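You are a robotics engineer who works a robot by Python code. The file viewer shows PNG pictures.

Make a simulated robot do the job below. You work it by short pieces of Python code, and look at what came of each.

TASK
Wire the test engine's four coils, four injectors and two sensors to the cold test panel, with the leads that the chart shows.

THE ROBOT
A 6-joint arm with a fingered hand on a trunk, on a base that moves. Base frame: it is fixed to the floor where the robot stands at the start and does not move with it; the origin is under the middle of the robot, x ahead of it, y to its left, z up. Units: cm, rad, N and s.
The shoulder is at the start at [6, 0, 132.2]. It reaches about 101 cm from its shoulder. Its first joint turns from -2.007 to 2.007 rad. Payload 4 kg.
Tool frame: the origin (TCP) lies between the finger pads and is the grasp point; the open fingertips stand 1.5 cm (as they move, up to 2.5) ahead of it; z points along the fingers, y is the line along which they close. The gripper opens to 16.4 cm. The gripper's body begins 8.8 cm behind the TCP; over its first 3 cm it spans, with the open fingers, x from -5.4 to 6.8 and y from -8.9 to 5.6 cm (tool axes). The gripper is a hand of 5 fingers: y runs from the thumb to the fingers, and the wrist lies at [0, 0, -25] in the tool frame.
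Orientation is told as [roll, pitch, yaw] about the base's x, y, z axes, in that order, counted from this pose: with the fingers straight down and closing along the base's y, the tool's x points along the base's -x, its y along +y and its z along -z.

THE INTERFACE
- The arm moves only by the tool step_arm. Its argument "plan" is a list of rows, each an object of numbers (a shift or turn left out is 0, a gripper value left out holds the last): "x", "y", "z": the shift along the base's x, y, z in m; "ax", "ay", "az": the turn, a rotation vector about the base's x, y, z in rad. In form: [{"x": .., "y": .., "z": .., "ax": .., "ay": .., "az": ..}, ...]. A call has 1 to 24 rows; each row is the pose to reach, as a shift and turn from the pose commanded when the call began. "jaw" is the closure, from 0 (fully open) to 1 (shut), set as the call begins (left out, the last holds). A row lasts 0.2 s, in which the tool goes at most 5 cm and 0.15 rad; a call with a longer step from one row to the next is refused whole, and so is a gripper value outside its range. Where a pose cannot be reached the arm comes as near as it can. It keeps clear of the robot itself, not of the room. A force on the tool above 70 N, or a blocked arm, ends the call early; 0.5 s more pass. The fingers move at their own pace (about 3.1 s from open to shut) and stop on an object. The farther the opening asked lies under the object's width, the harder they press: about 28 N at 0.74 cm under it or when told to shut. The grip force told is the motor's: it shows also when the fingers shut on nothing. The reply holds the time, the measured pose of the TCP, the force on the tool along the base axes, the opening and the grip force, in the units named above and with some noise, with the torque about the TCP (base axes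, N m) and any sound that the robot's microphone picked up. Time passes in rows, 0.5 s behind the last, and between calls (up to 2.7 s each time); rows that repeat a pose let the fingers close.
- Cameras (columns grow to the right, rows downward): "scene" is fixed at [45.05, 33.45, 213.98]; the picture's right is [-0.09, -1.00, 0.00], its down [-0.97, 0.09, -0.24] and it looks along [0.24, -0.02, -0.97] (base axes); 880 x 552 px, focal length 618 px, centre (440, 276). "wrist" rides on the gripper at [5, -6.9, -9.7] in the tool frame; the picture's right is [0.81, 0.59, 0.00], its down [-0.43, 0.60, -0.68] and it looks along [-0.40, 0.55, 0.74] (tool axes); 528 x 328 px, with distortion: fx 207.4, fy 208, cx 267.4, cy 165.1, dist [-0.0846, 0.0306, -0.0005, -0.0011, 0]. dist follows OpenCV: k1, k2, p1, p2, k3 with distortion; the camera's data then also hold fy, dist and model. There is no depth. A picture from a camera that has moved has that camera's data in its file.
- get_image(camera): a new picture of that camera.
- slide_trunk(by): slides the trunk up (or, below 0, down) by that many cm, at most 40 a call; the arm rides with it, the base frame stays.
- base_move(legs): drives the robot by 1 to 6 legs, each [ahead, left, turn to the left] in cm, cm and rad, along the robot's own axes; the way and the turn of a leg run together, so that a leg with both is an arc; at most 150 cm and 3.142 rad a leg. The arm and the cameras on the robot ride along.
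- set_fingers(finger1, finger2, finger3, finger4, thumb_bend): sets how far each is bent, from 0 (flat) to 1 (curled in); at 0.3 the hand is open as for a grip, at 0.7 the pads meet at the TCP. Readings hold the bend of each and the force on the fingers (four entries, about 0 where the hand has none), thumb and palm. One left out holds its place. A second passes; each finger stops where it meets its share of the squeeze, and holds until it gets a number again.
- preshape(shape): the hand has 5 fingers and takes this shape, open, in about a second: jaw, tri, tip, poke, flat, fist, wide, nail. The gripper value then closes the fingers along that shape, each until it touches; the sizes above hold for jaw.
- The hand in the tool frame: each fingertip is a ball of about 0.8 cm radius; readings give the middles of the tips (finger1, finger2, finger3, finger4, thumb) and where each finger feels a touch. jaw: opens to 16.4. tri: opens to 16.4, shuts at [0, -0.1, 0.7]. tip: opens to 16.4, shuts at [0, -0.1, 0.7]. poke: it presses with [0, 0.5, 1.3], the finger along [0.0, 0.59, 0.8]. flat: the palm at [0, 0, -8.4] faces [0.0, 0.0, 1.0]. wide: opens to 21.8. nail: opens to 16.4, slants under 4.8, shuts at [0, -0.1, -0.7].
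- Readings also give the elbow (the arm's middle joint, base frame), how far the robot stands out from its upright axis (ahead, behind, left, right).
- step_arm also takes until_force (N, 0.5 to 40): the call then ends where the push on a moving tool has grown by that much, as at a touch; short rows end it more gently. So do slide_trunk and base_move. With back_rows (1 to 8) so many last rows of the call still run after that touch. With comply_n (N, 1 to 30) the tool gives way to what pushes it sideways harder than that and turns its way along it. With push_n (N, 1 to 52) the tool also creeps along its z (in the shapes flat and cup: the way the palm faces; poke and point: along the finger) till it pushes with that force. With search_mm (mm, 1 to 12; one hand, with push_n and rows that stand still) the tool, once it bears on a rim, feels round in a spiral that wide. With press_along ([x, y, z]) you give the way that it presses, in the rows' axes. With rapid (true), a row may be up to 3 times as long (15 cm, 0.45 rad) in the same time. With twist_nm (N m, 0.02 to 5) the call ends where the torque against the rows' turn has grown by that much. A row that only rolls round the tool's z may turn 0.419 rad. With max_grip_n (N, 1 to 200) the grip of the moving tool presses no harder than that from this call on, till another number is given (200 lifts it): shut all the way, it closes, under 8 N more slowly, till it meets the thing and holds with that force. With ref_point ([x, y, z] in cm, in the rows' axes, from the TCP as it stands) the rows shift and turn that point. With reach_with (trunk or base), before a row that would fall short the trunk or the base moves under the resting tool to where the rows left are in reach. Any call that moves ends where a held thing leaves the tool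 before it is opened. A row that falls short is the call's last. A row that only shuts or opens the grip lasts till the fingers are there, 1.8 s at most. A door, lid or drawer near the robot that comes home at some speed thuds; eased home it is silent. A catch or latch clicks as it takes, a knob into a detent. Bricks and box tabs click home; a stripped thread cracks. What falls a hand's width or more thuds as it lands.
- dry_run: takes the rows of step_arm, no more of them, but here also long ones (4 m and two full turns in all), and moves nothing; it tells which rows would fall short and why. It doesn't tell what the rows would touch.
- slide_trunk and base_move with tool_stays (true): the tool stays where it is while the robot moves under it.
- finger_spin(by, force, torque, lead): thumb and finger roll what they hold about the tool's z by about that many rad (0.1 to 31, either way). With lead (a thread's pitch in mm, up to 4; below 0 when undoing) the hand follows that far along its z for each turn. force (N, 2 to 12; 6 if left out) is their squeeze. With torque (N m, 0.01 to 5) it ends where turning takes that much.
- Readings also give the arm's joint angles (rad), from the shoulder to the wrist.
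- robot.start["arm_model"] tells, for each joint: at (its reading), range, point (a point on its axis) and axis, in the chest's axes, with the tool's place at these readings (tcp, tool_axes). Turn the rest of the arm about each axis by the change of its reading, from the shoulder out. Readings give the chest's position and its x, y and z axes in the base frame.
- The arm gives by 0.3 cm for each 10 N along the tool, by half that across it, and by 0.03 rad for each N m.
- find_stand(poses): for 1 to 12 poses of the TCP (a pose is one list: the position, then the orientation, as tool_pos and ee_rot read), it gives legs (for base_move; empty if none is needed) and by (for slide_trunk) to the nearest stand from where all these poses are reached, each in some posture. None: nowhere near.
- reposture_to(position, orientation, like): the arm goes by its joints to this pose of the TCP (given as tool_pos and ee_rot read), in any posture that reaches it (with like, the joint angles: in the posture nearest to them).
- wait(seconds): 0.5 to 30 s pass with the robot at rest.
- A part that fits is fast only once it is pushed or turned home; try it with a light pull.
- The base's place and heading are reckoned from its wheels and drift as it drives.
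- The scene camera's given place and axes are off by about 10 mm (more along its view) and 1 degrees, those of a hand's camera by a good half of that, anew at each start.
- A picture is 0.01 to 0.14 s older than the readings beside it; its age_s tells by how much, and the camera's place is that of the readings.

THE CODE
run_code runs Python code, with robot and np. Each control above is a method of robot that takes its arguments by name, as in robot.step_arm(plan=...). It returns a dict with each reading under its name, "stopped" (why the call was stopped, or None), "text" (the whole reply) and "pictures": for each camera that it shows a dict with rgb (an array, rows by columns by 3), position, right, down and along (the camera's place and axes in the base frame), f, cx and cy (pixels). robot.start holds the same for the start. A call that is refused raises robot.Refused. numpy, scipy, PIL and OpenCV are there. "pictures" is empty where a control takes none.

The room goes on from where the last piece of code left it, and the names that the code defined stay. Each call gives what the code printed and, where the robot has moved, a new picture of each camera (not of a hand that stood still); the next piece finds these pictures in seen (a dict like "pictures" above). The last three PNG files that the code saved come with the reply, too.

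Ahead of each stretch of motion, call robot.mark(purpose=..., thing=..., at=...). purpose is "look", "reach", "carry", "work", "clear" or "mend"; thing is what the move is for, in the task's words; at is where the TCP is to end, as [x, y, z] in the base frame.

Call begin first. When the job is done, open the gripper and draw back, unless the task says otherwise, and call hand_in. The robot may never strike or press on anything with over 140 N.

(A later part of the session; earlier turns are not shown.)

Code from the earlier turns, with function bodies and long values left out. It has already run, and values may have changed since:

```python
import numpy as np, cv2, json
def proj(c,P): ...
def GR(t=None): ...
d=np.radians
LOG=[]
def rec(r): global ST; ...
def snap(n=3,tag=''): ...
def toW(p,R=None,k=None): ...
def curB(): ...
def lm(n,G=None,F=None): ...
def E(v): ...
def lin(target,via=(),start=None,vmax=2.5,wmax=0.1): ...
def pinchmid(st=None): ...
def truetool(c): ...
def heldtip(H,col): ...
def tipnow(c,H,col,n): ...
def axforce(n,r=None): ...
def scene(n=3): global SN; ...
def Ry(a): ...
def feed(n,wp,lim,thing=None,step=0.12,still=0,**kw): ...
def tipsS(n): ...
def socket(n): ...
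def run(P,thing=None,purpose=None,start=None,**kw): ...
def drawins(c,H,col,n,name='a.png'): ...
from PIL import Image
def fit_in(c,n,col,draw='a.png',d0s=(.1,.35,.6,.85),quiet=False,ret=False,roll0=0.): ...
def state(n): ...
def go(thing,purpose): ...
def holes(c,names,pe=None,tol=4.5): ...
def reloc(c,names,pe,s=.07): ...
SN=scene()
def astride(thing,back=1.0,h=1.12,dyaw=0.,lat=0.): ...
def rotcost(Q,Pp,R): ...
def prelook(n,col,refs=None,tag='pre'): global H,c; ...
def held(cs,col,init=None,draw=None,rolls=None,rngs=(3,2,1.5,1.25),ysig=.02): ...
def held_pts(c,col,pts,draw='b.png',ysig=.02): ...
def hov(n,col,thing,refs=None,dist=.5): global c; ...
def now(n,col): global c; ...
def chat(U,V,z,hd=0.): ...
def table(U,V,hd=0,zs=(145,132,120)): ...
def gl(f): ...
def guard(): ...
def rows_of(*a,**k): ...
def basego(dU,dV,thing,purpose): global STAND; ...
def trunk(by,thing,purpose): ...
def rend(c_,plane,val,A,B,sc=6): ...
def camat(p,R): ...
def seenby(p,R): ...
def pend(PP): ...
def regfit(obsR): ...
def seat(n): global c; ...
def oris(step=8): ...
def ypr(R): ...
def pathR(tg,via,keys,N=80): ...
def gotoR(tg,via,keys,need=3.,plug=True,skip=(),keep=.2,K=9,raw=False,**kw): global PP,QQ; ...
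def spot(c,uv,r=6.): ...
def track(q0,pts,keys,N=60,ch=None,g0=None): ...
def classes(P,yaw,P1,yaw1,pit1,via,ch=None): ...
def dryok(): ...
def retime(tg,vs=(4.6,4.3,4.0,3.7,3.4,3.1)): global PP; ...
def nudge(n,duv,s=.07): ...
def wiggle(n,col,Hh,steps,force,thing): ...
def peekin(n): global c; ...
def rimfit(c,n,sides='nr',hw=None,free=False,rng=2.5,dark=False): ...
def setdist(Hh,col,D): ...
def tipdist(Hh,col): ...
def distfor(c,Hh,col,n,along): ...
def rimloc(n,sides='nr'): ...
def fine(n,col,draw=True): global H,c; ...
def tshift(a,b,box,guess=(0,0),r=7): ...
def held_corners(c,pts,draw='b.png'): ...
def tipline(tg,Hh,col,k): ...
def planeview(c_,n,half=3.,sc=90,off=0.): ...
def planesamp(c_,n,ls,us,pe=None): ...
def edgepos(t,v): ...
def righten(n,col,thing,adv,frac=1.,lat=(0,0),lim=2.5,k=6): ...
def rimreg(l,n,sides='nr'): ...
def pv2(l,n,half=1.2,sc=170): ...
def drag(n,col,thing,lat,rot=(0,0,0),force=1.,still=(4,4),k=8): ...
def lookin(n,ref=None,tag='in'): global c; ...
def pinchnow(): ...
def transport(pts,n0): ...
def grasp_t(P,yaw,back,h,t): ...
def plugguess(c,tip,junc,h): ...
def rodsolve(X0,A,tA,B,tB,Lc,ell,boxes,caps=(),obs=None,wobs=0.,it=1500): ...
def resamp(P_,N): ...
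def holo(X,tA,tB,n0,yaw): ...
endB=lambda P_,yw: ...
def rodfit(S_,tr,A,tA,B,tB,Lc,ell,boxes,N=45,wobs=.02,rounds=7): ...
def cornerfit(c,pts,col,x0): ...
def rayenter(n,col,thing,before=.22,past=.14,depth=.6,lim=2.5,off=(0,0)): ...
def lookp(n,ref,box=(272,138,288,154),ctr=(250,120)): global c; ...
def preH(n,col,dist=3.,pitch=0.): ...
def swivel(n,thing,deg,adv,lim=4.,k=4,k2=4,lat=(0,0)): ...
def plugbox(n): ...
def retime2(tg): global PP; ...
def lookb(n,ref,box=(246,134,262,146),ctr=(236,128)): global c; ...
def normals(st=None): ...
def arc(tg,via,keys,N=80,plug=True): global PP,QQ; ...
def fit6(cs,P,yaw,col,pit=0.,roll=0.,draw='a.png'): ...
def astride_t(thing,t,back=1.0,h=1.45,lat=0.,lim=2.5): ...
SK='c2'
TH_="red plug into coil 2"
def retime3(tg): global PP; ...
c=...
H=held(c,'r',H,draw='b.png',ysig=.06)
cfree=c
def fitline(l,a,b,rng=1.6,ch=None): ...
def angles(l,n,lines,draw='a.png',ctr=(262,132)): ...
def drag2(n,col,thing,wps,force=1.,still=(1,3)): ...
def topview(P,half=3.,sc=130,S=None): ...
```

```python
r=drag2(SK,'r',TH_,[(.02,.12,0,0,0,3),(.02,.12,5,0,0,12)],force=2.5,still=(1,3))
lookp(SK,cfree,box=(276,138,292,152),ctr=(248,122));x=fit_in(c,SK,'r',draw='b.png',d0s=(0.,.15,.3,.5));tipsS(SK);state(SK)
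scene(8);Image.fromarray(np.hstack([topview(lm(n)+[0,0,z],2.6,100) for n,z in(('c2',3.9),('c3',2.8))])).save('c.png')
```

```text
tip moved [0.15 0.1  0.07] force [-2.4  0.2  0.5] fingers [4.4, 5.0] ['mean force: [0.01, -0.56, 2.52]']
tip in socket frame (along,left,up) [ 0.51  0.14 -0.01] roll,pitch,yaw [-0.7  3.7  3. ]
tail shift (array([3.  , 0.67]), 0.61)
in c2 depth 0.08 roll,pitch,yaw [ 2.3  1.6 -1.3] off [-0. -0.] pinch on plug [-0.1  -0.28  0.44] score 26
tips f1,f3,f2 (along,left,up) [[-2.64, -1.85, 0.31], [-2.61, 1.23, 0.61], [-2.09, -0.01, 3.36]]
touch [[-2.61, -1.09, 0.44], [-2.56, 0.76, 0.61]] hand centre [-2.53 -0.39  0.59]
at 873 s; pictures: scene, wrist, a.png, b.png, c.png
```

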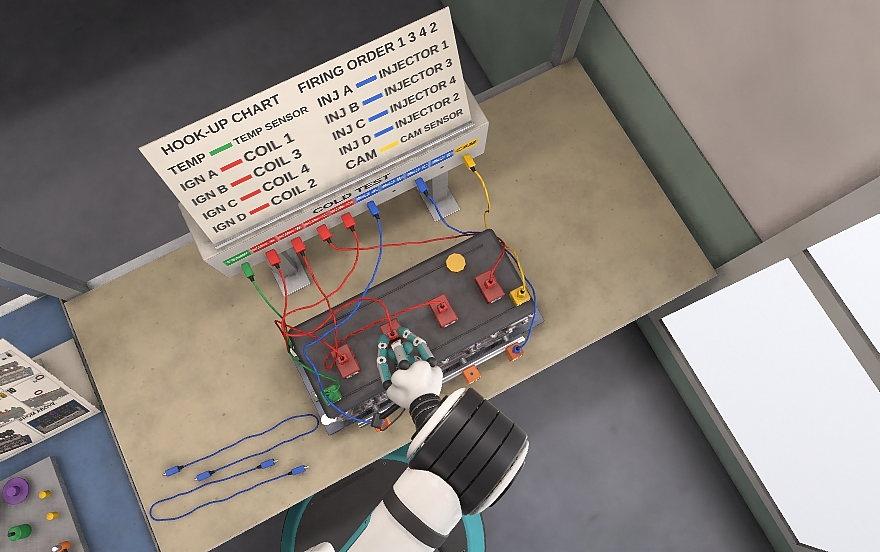

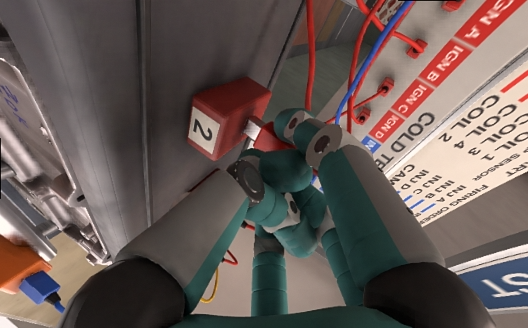

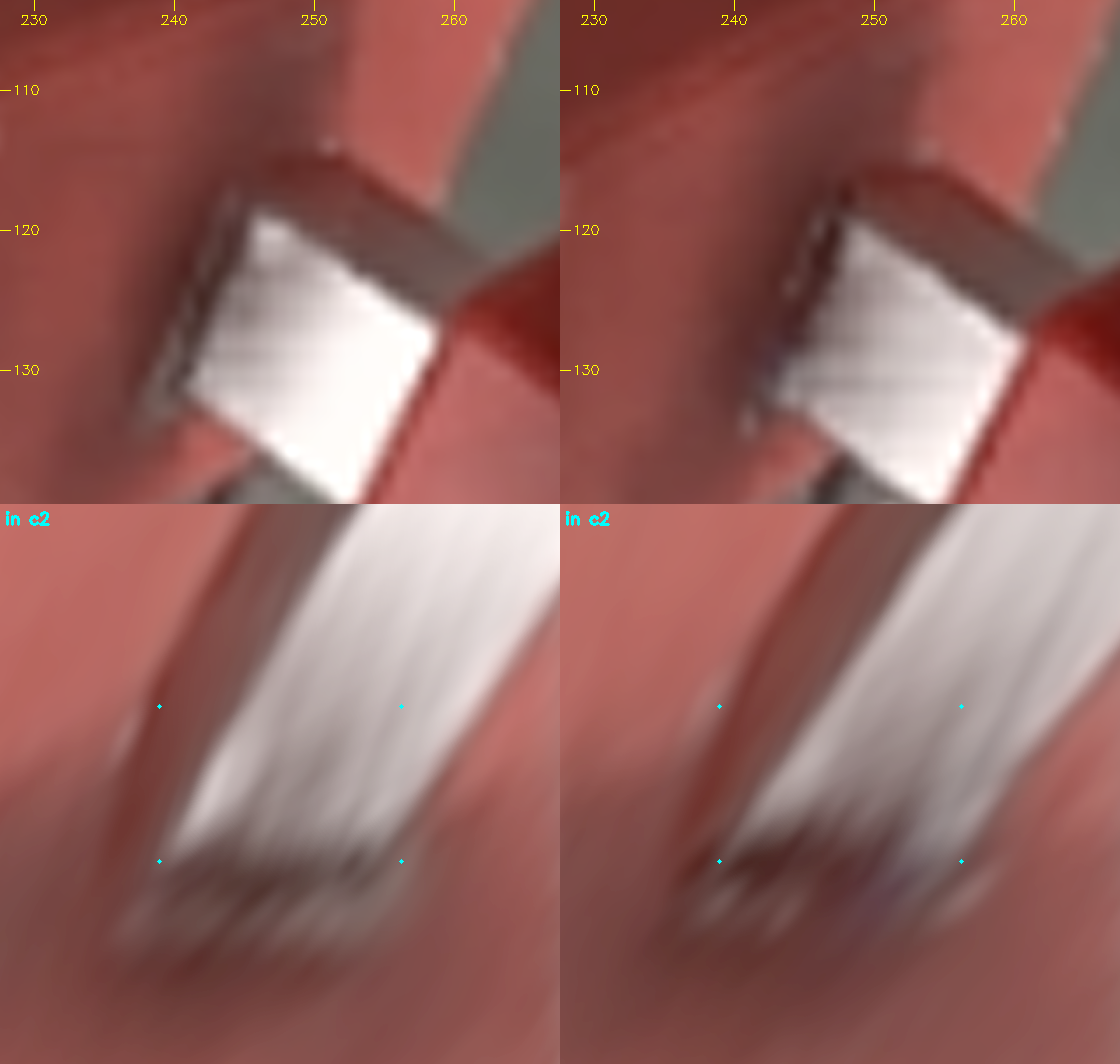

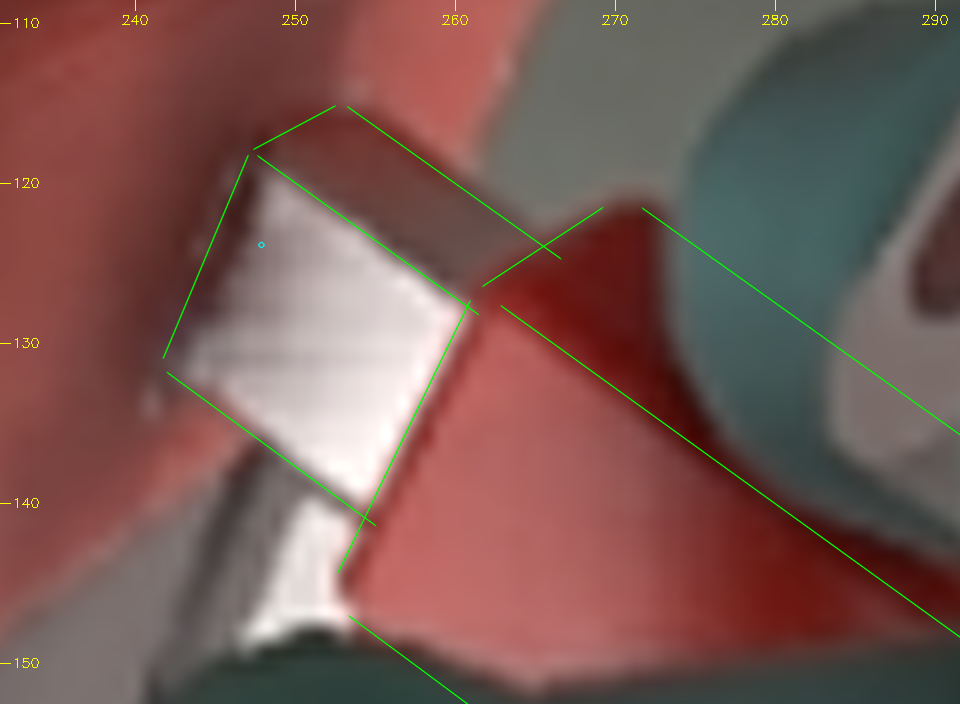

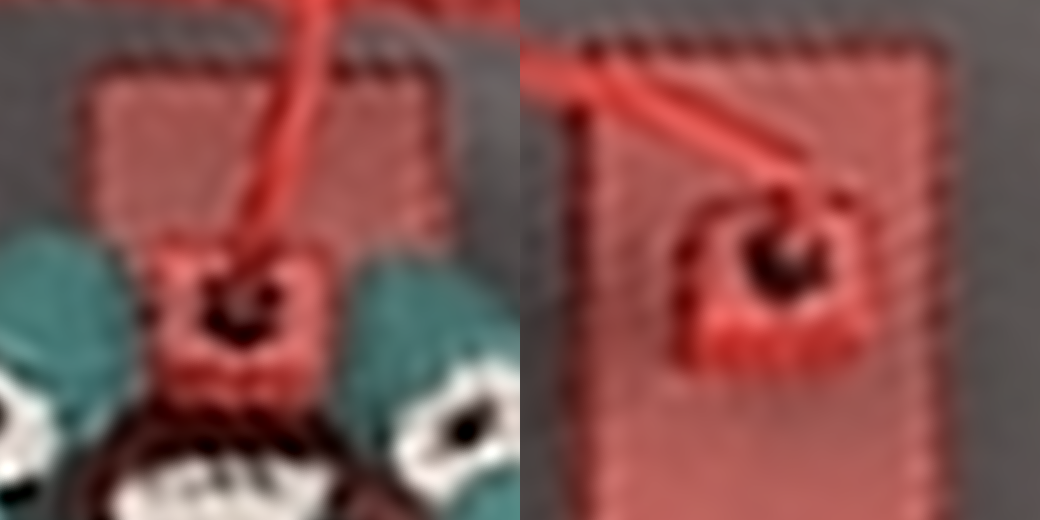

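```python
p0,R0=curB();Rs=socket(SK)[1];t=heldtip(H,'r')[0];tip=p0+R0@t;R=E(Rs@np.radians([-2.5,0,0]))@R0
r=run([(p0+Rs@[-.3,0,0],R0),(tip+Rs@[-.62,0,.1]-R@t,R)],TH_,"mend")
pe=c['pe'].copy();c=snap(8,'lifted c2');c['pe']=pe;print(axforce(SK).round(1),ST['finger forces'])
mid=pinchmid(c['st']);Rp=GR()@Ry(d(-6));H=held(c,'r',(mid+Rp@[.15,0,-.42],Rp),draw='b.png',ysig=.1,rolls=(0,3))
print(rimfit(c,SK,'nr'));tipnow(c,H,'r',SK);drawins(c,H,'r',SK);tipsS(SK)
scene(8);Image.fromarray(np.hstack([topview(lm(n)+[0,0,z],2.6,100) for n,z in(('c2',4.3),('c3',2.8))])).save('c.png')
```

```text
[ 0.2  0.9 -0.6] [4.0, 0.0, 4.2, 0.0, 0.0, 0.0]
held: centre [ 0.15  0.2  -0.41] roll,pitch,yaw [-0.2 -3.4 -1.3] tip [ 2.74  0.14 -0.26] score 46
(array([-0.89, -0.58]), np.float64(0.4883888065814972))
tip in socket frame (along,left,up) [-0.46 -0.04  0.04] roll,pitch,yaw [-2.4  5.1  2.1]
tips f1,f3,f2 (along,left,up) [[-3.1, -1.79, 0.65], [-3.13, 1.22, 0.81], [-2.71, 0.01, 3.53]]
at 874 s; pictures: scene, wrist, b.png, a.png, c.png
```

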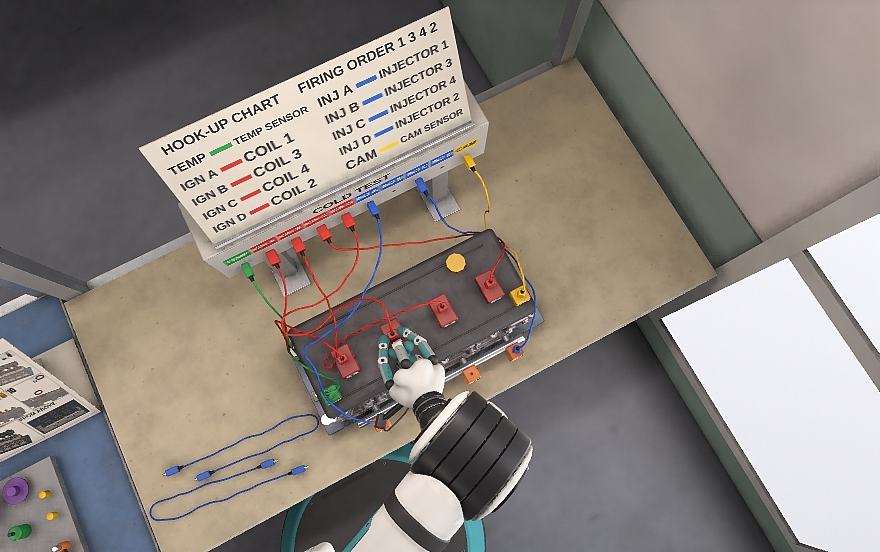

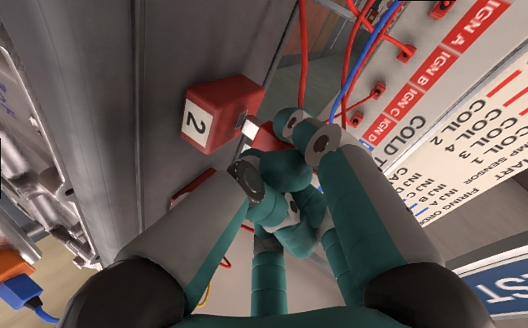

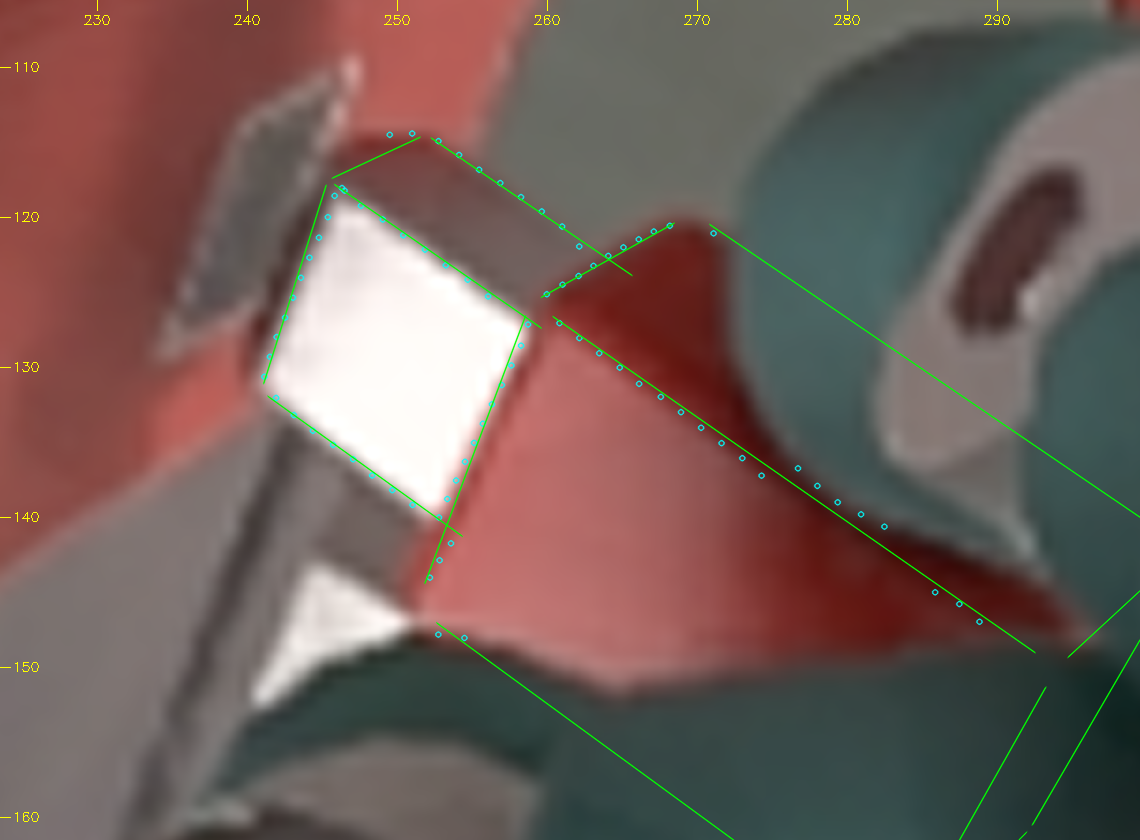

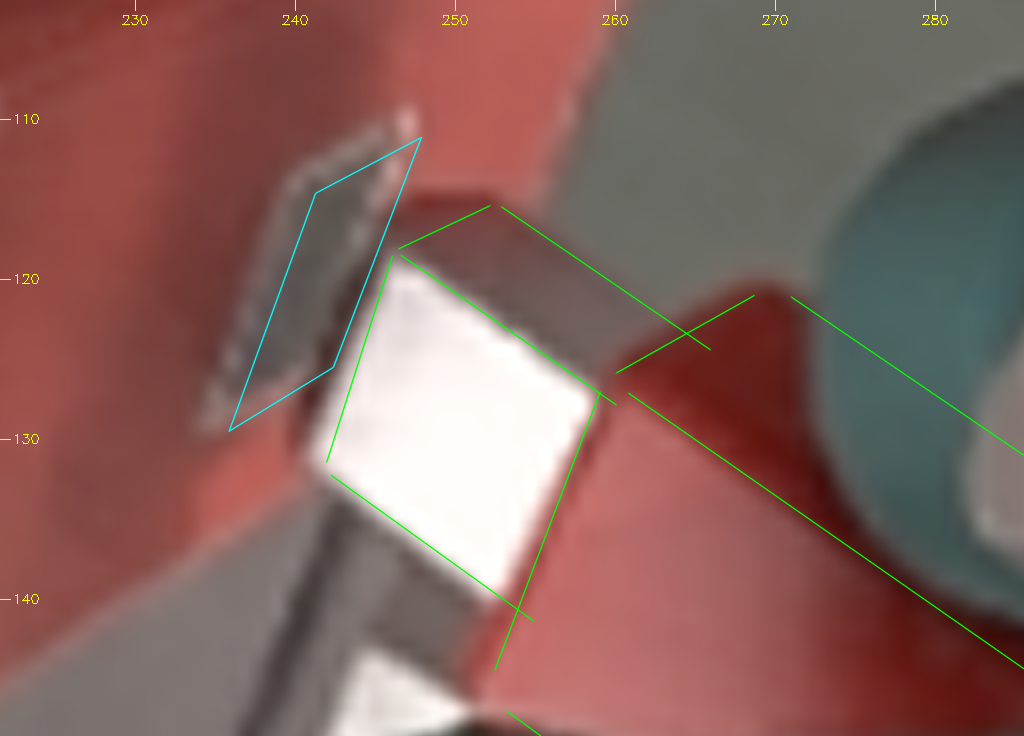

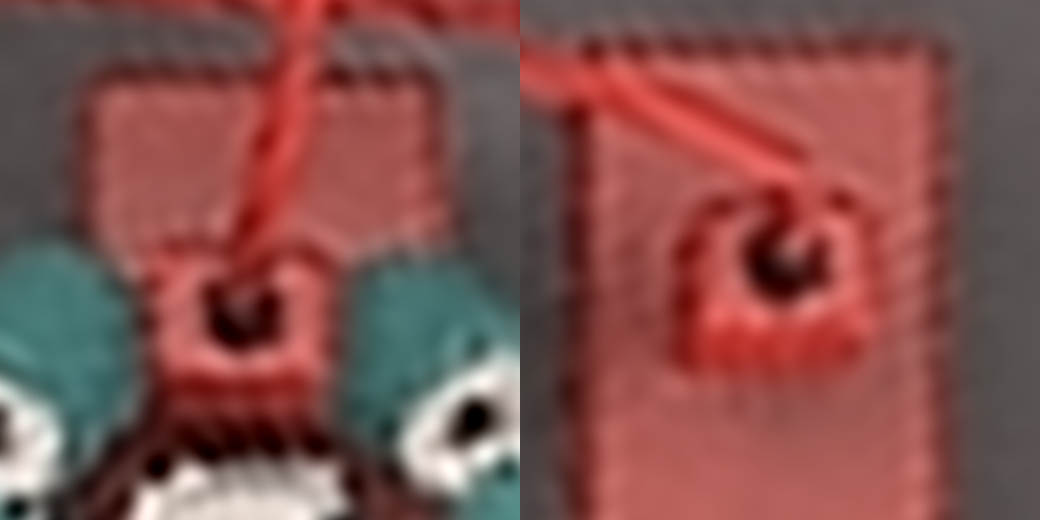

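```python
nudge(SK,(-1.15,-.85));tipnow(c,H,'r',SK);cfree=c
p,R=truetool(c);t,Rp=heldtip(H,'r');S_,Rs=socket(SK);pm,Rm=curB()
Rn=E(Rs@np.radians([0,-5.,-1.]))@R;pn=S_+Rs@[-.3,0.0,.1]-Rn@t;tg=(pm+(pn-p),Rn@R.T@Rm)
r=run(lin(tg,vmax=.3,wmax=.03),TH_,"work")
pe=c['pe'].copy();c=snap(8,'hover c2');c['pe']=pe;H=held(c,'r',H,draw='b.png',ysig=.1);x_,sc_=rimfit(c,SK,'nr');print(x_,sc_);tipnow(c,H,'r',SK);drawins(c,H,'r',SK);tipsS(SK)
```

```text
tip in socket frame (along,left,up) [-0.55 -0.02  0.02] roll,pitch,yaw [-2.4  5.2  2.1]
held: centre [ 0.13  0.2  -0.43] roll,pitch,yaw [ 0.3 -3.4 -1.7] tip [ 2.72  0.12 -0.28] score 48
[1.02 2.26] 0.5867118835449219
tip in socket frame (along,left,up) [-0.41  0.15  0.1 ] roll,pitch,yaw [-1.8  0.3  0.7]
tips f1,f3,f2 (along,left,up) [[-3.12, -1.49, 0.43], [-3.12, 1.52, 0.6], [-2.94, 0.29, 3.33]]
at 876 s; pictures: scene, wrist, b.png, a.png
```

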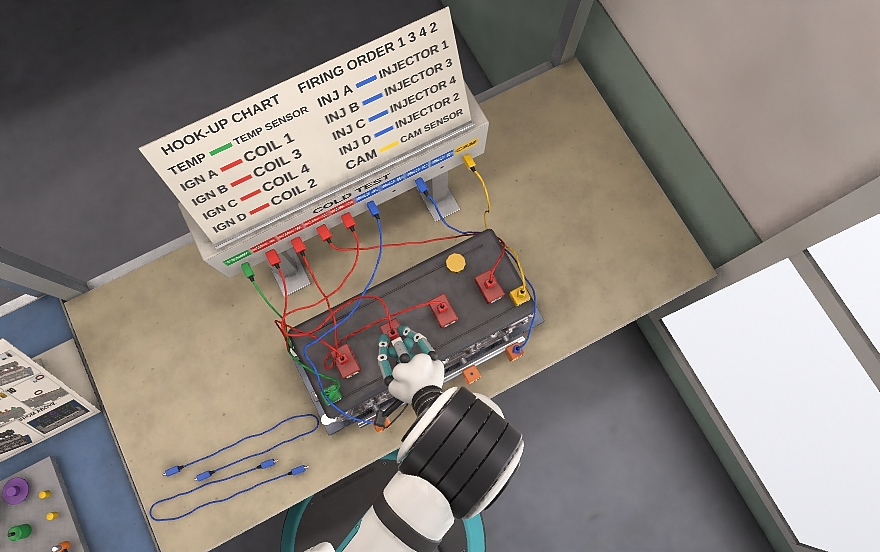

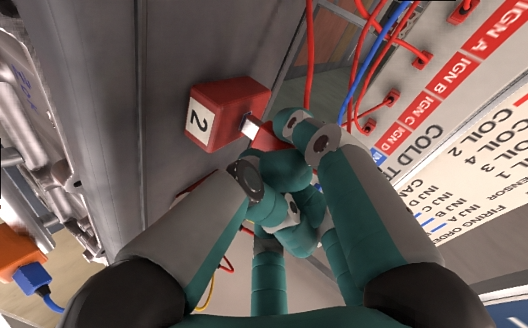

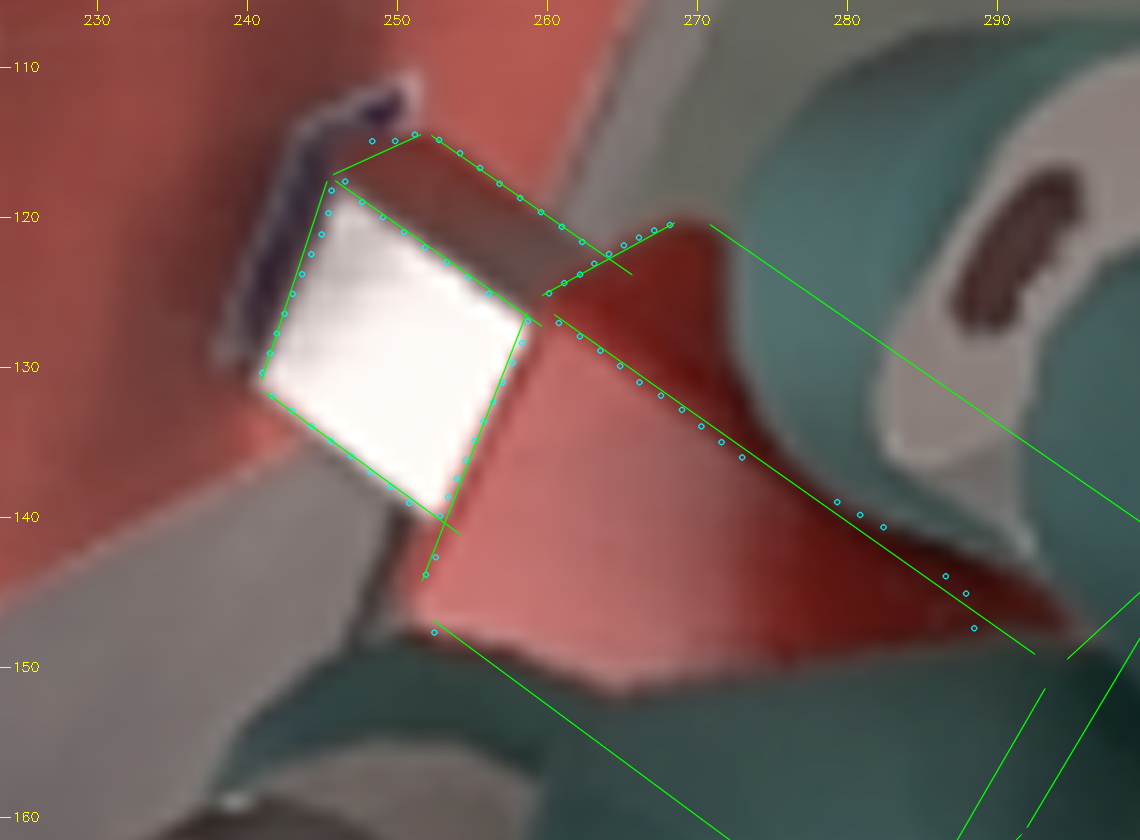

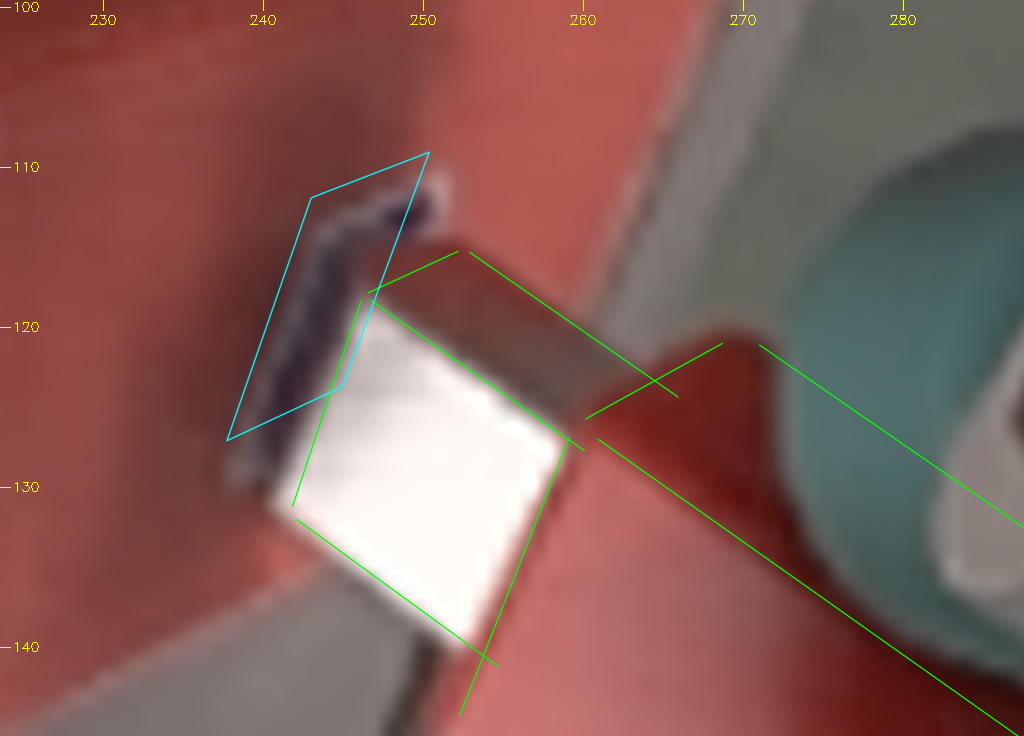

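```python
nudge(SK,(1.02,2.26),s=.15);e,a=tipnow(c,H,'r',SK);drawins(c,H,'r',SK,'c.png');cfree=c
l=float(-e[1]+.02);u=float(-e[2]+.1);print(l,u)
r=feed(SK,[(.08,l,u),(.16,l,u),(.95,l,u)],2.0,TH_,step=.09)
lookp(SK,cfree,box=(276,138,292,152),ctr=(248,122))
```

```text
tip in socket frame (along,left,up) [-0.28  0.04  0.11] roll,pitch,yaw [-1.8  0.3  0.6]
-0.023398722404486278 -0.005961591146083828
moved [ 0.39 -0.16  0.06] force [-1.3 -0.3  0.5] fingers 4.5 4.4 ['stopped in row 6: the force on the tool changed by as much as was asked; the commanded pos']
tip in socket frame (along,left,up) [ 0.14 -0.07  0.12] roll,pitch,yaw [-1.9  0.3  0.6]
tail shift (array([0.33, 0.  ]), 0.98)
at 877 s; pictures: scene, wrist, c.png, a.png
```

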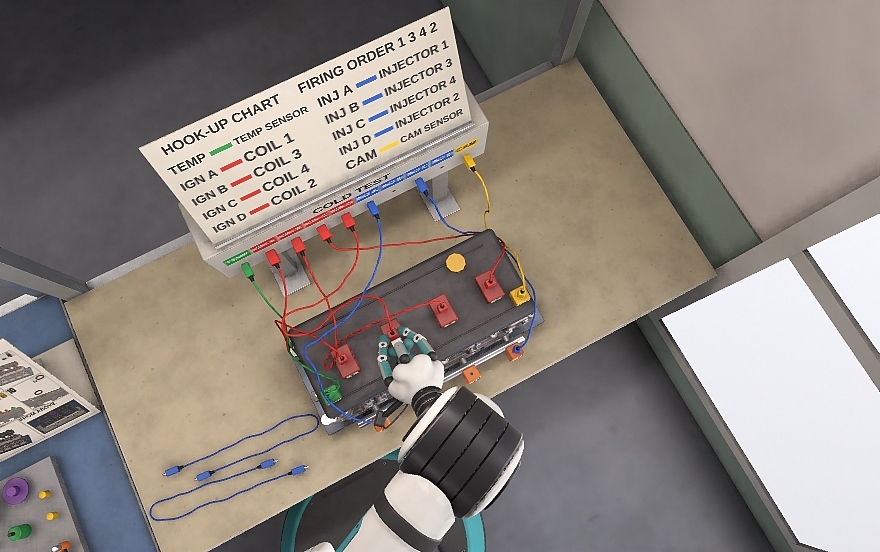

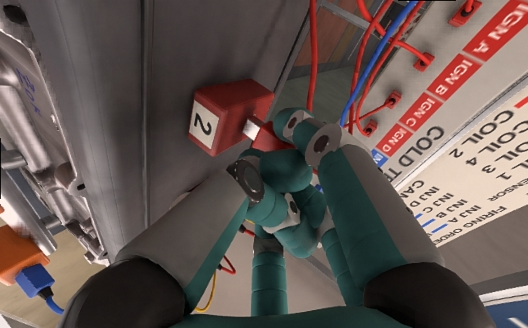

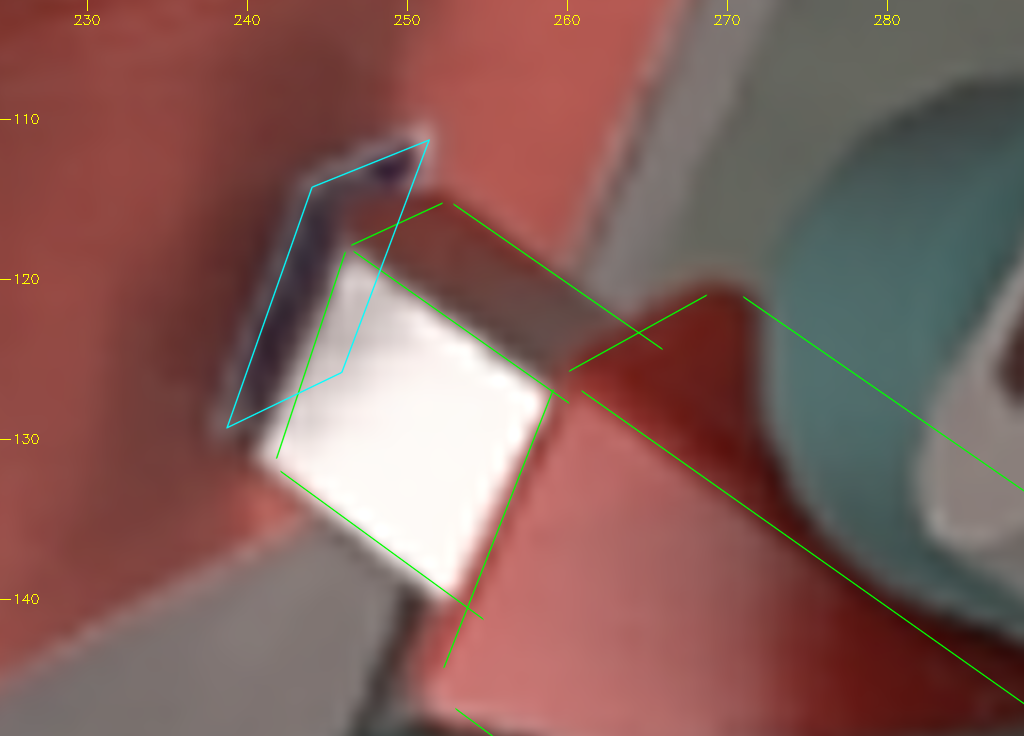

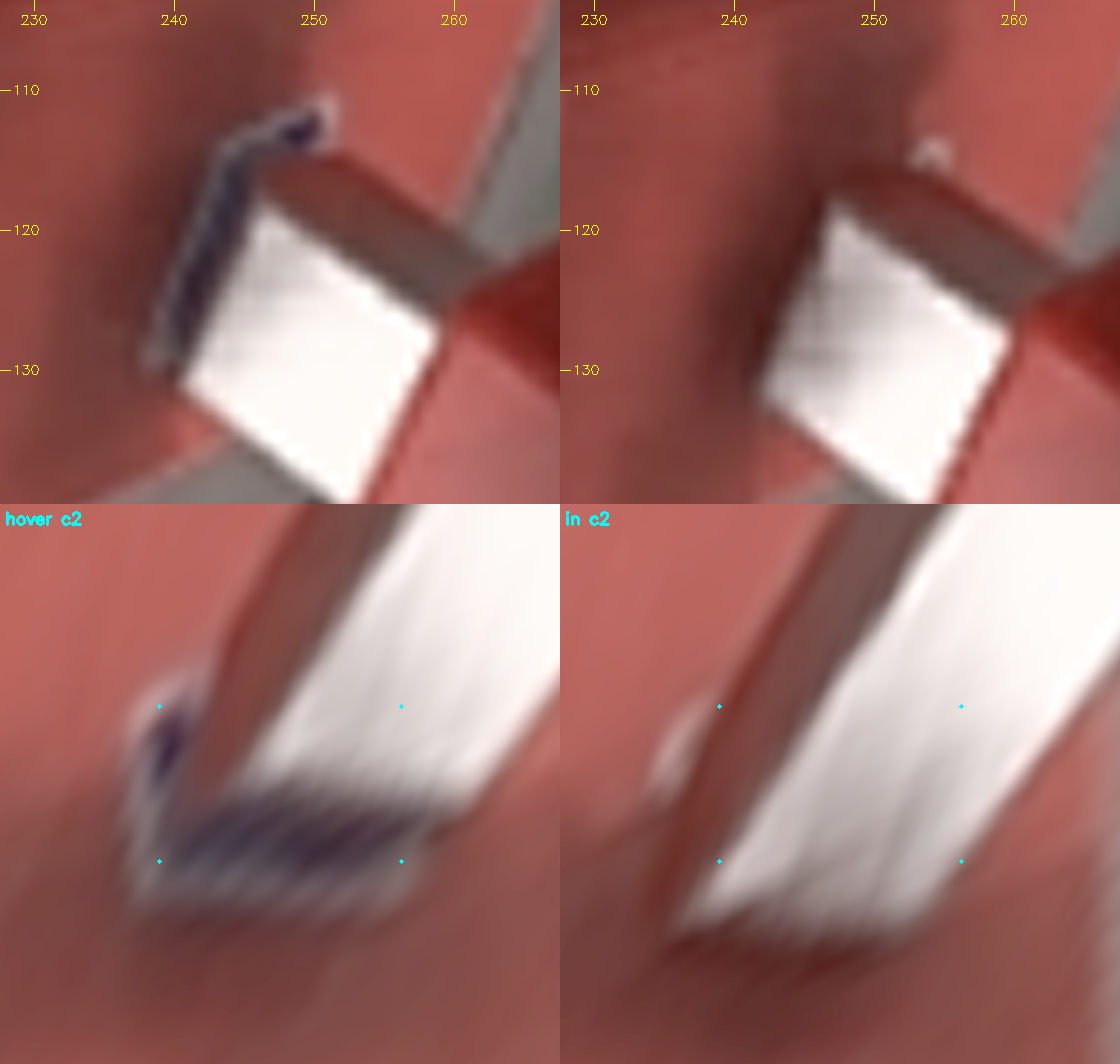

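```python
r=drag2(SK,'r',TH_,[(.05,-.05,0,-3,-2,3),(.3,-.55,0,-3,-2,12)],force=1.,still=(1,4))
lookp(SK,cfree,box=(276,138,292,152),ctr=(248,122));x=fit_in(c,SK,'r',draw='b.png',d0s=(0.,.15,.3,.5));tipsS(SK)
```

```text
tip moved [ 0.13  0.35 -0.62] force [-1.9 -0.7  0.3] fingers [4.1, 4.3] ['mean force: [-0.37, -0.19, 0.76]']
tip in socket frame (along,left,up) [ 0.24  0.26 -0.5 ] roll,pitch,yaw [-2.  -3.  -1.4]
tail shift (array([ 0.  , -0.17]), 0.97)
in c2 depth 0.17 roll,pitch,yaw [ -1.1 -11.2  -5.1] off [0.01 0.01] pinch on plug [-0.07 -0.09  0.26] score 25
tips f1,f3,f2 (along,left,up) [[-2.54, -1.31, -0.29], [-2.44, 1.66, -0.17], [-2.47, 0.48, 2.62]]
at 881 s; pictures: scene, wrist, a.png, b.png
```

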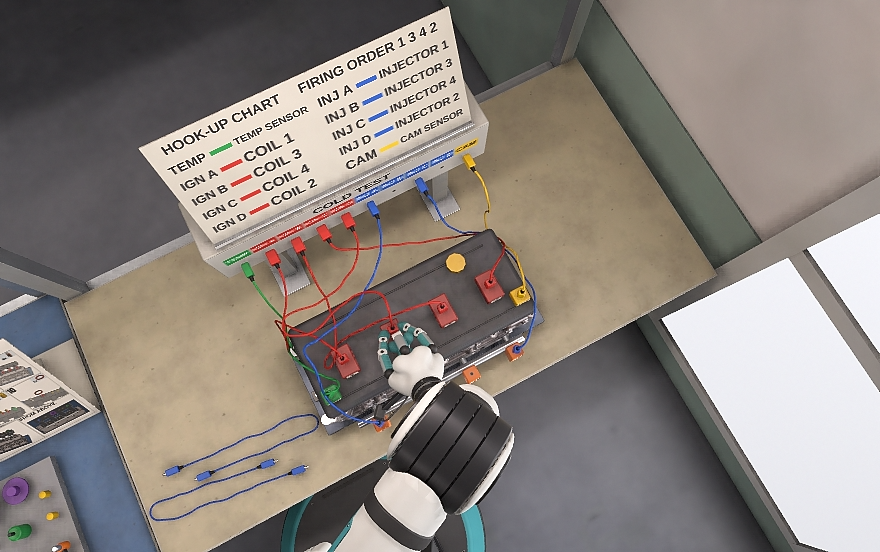

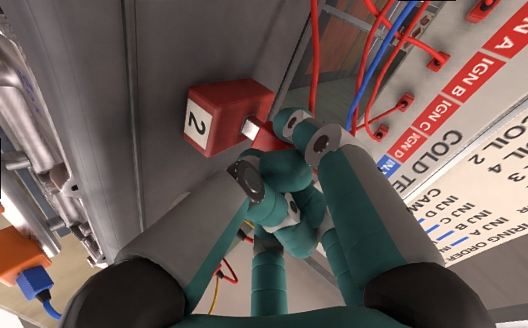

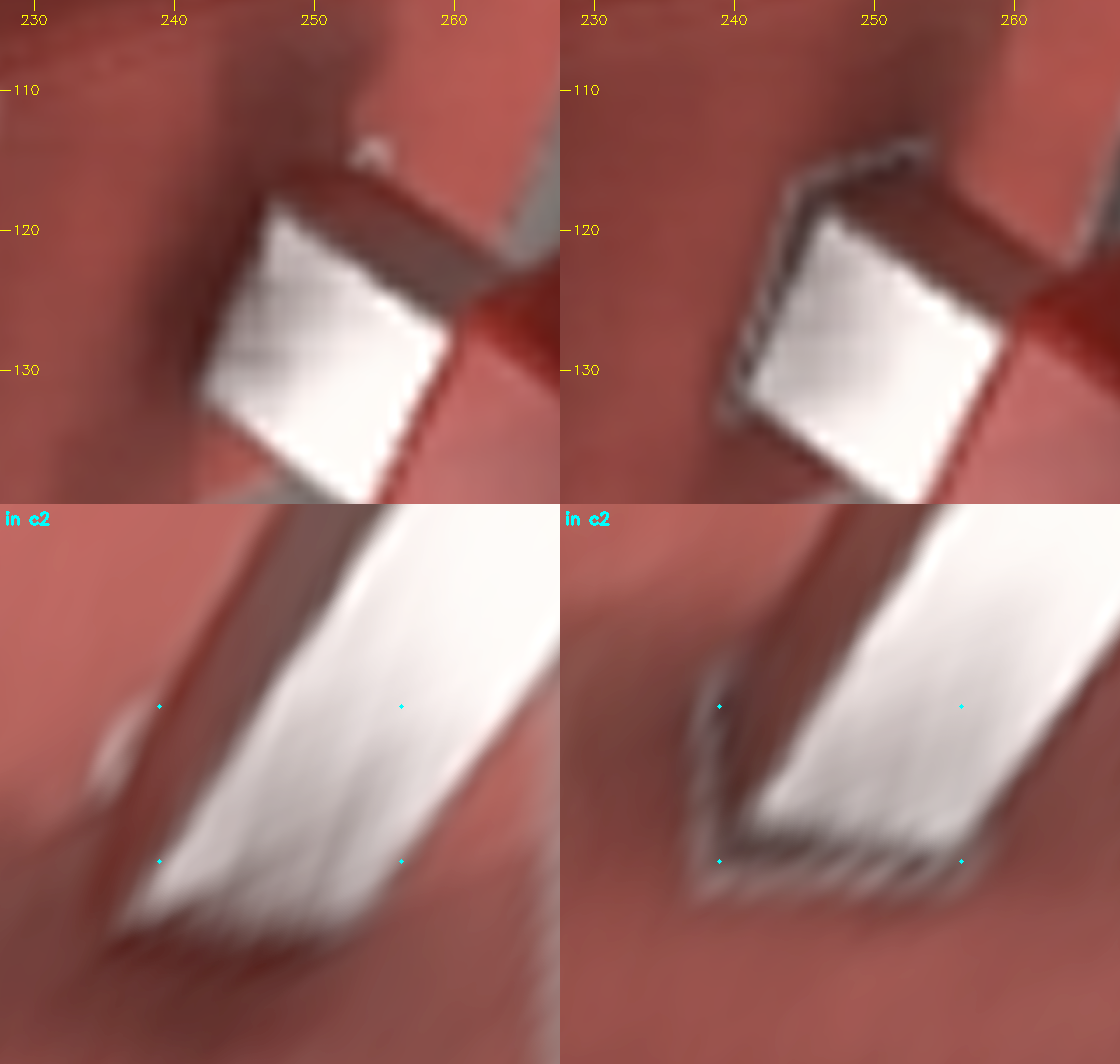

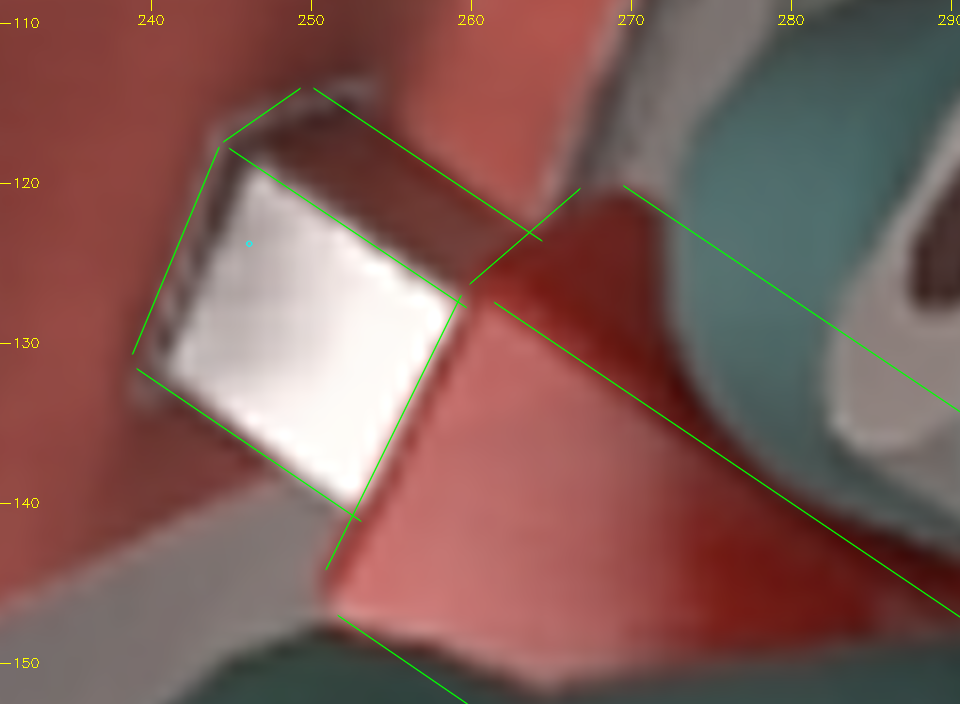

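```python
p0,R0=curB();Rs=socket(SK)[1];t=heldtip(H,'r')[0];tip=p0+R0@t;P=[]
for k in range(1,10):
    u=min(1,k/5);R=E(Rs@np.radians([0,3.*u,1.5*u]))@R0;P.append((tip+Rs@[.095*k,-.04*u,.04*u]-R@t,R))
robot.mark(purpose="work",thing=TH_,at=[float(v) for v in toW(P[-1][0])])
r=rec(robot.step_arm(plan=rows_of(P,(p0,R0)),until_force=3.8));print((Rs.T@(curB()[0]+curB()[1]@t-tip)).round(2),axforce(SK).round(1),r['finger forces'],r['stopped'] and r['stopped'][:30])
lookp(SK,cfree,box=(276,138,292,152),ctr=(250,124));x=fit_in(c,SK,'r',draw='b.png',d0s=(0.,.15,.3,.5));tipsS(SK)
```

```text
[ 0.32 -0.04  0.07] [-2.2  0.2  0.4] [4.3, 0.1, 4.3, 0.0, 0.0, 0.0] stopped in row 8: the force on
tip in socket frame (along,left,up) [ 0.56  0.22 -0.39] roll,pitch,yaw [-1.9  0.3  0.1]
tail shift (array([0.67, 0.  ]), 0.94)
in c2 depth 0.39 roll,pitch,yaw [-0.2 -4.9 -3.9] off [-0.01 -0.01] pinch on plug [ 0.05 -0.1   0.19] score 25
tips f1,f3,f2 (along,left,up) [[-2.16, -1.42, -0.06], [-2.24, 1.47, 0.01], [-1.96, 0.37, 2.84]]
at 883 s; pictures: scene, wrist, a.png, b.png
```

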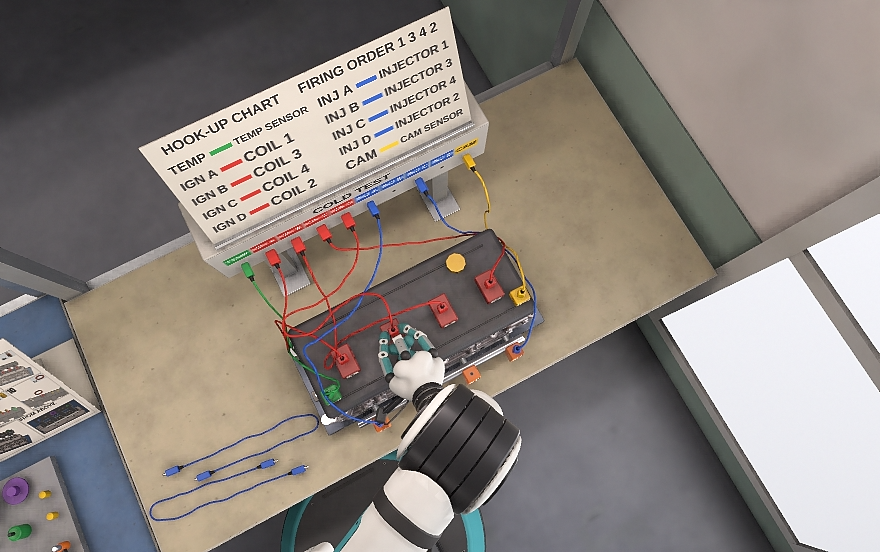

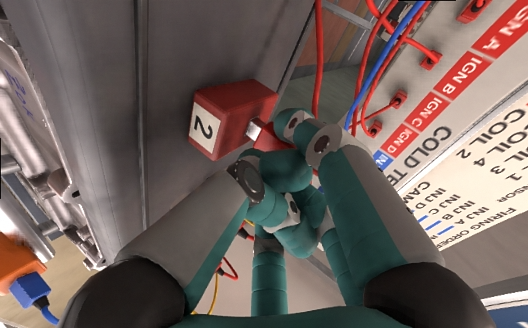

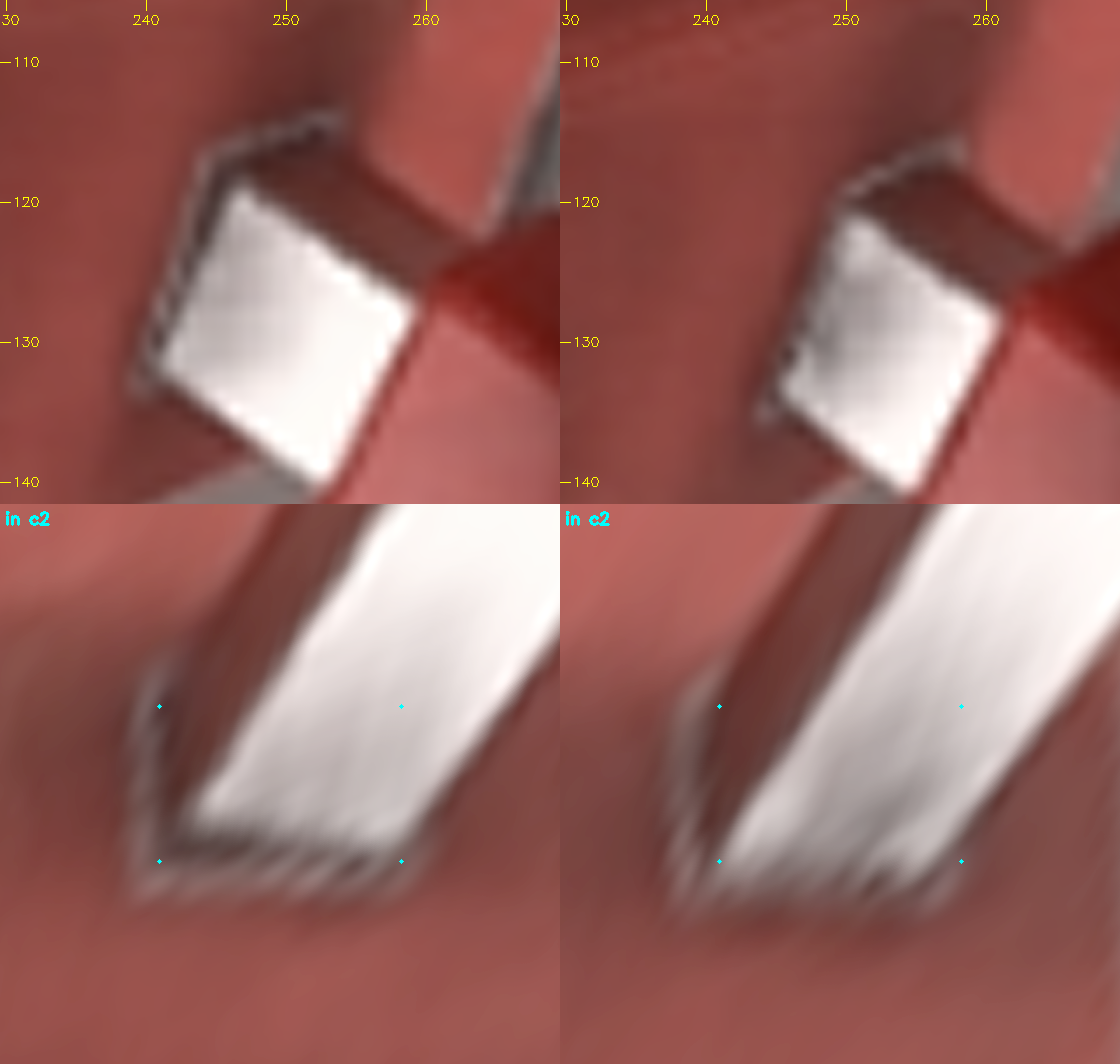

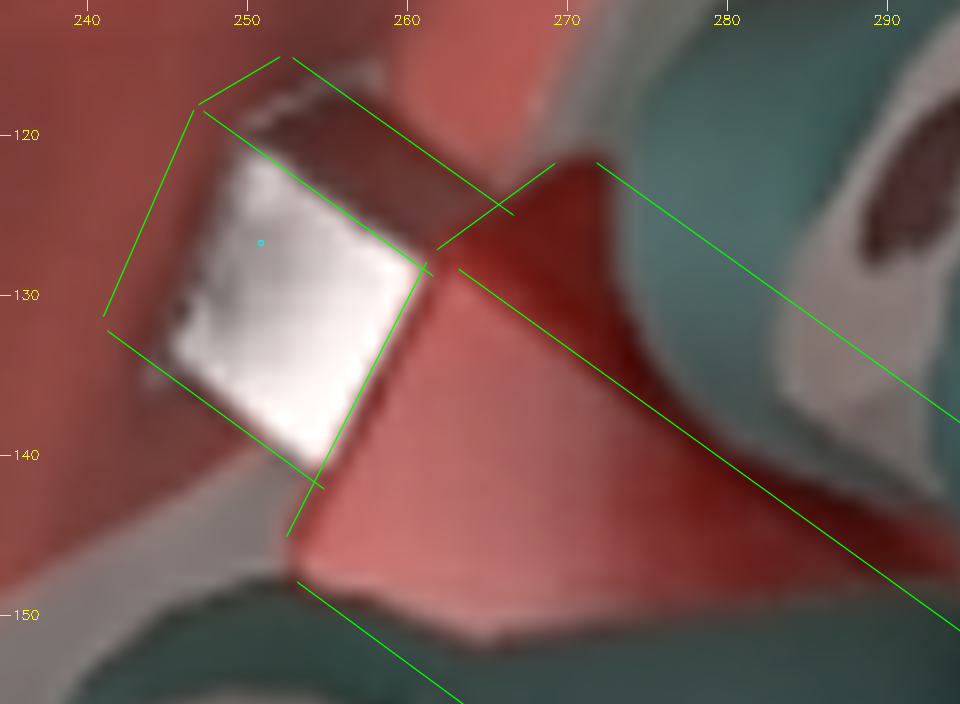

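```python
r=feed(SK,[(.2,-.08,.1),(.6,-.1,.12)],4.,TH_,step=.1)
lookp(SK,cfree,box=(276,138,292,152),ctr=(254,126));x=fit_in(c,SK,'r',draw='b.png',d0s=(.3,.5,.7));tipsS(SK)
```

```text
moved [0.55 0.03 0.05] force [-4.8  0.4  1.2] fingers 5.7 5.1 []
tip in socket frame (along,left,up) [ 1.12  0.27 -0.32] roll,pitch,yaw [-1.9  0.5  0.2]
tail shift (array([2.5, 0.5]), 0.84)
in c2 depth 0.65 roll,pitch,yaw [-2.8 -1.4  0.2] off [0.01 0.01] pinch on plug [0.18 0.05 0.04] score 21
tips f1,f3,f2 (along,left,up) [[-1.8, -1.43, -0.09], [-1.79, 1.58, -0.11], [-1.41, 0.4, 2.89]]
at 885 s; pictures: scene, wrist, a.png, b.png
```

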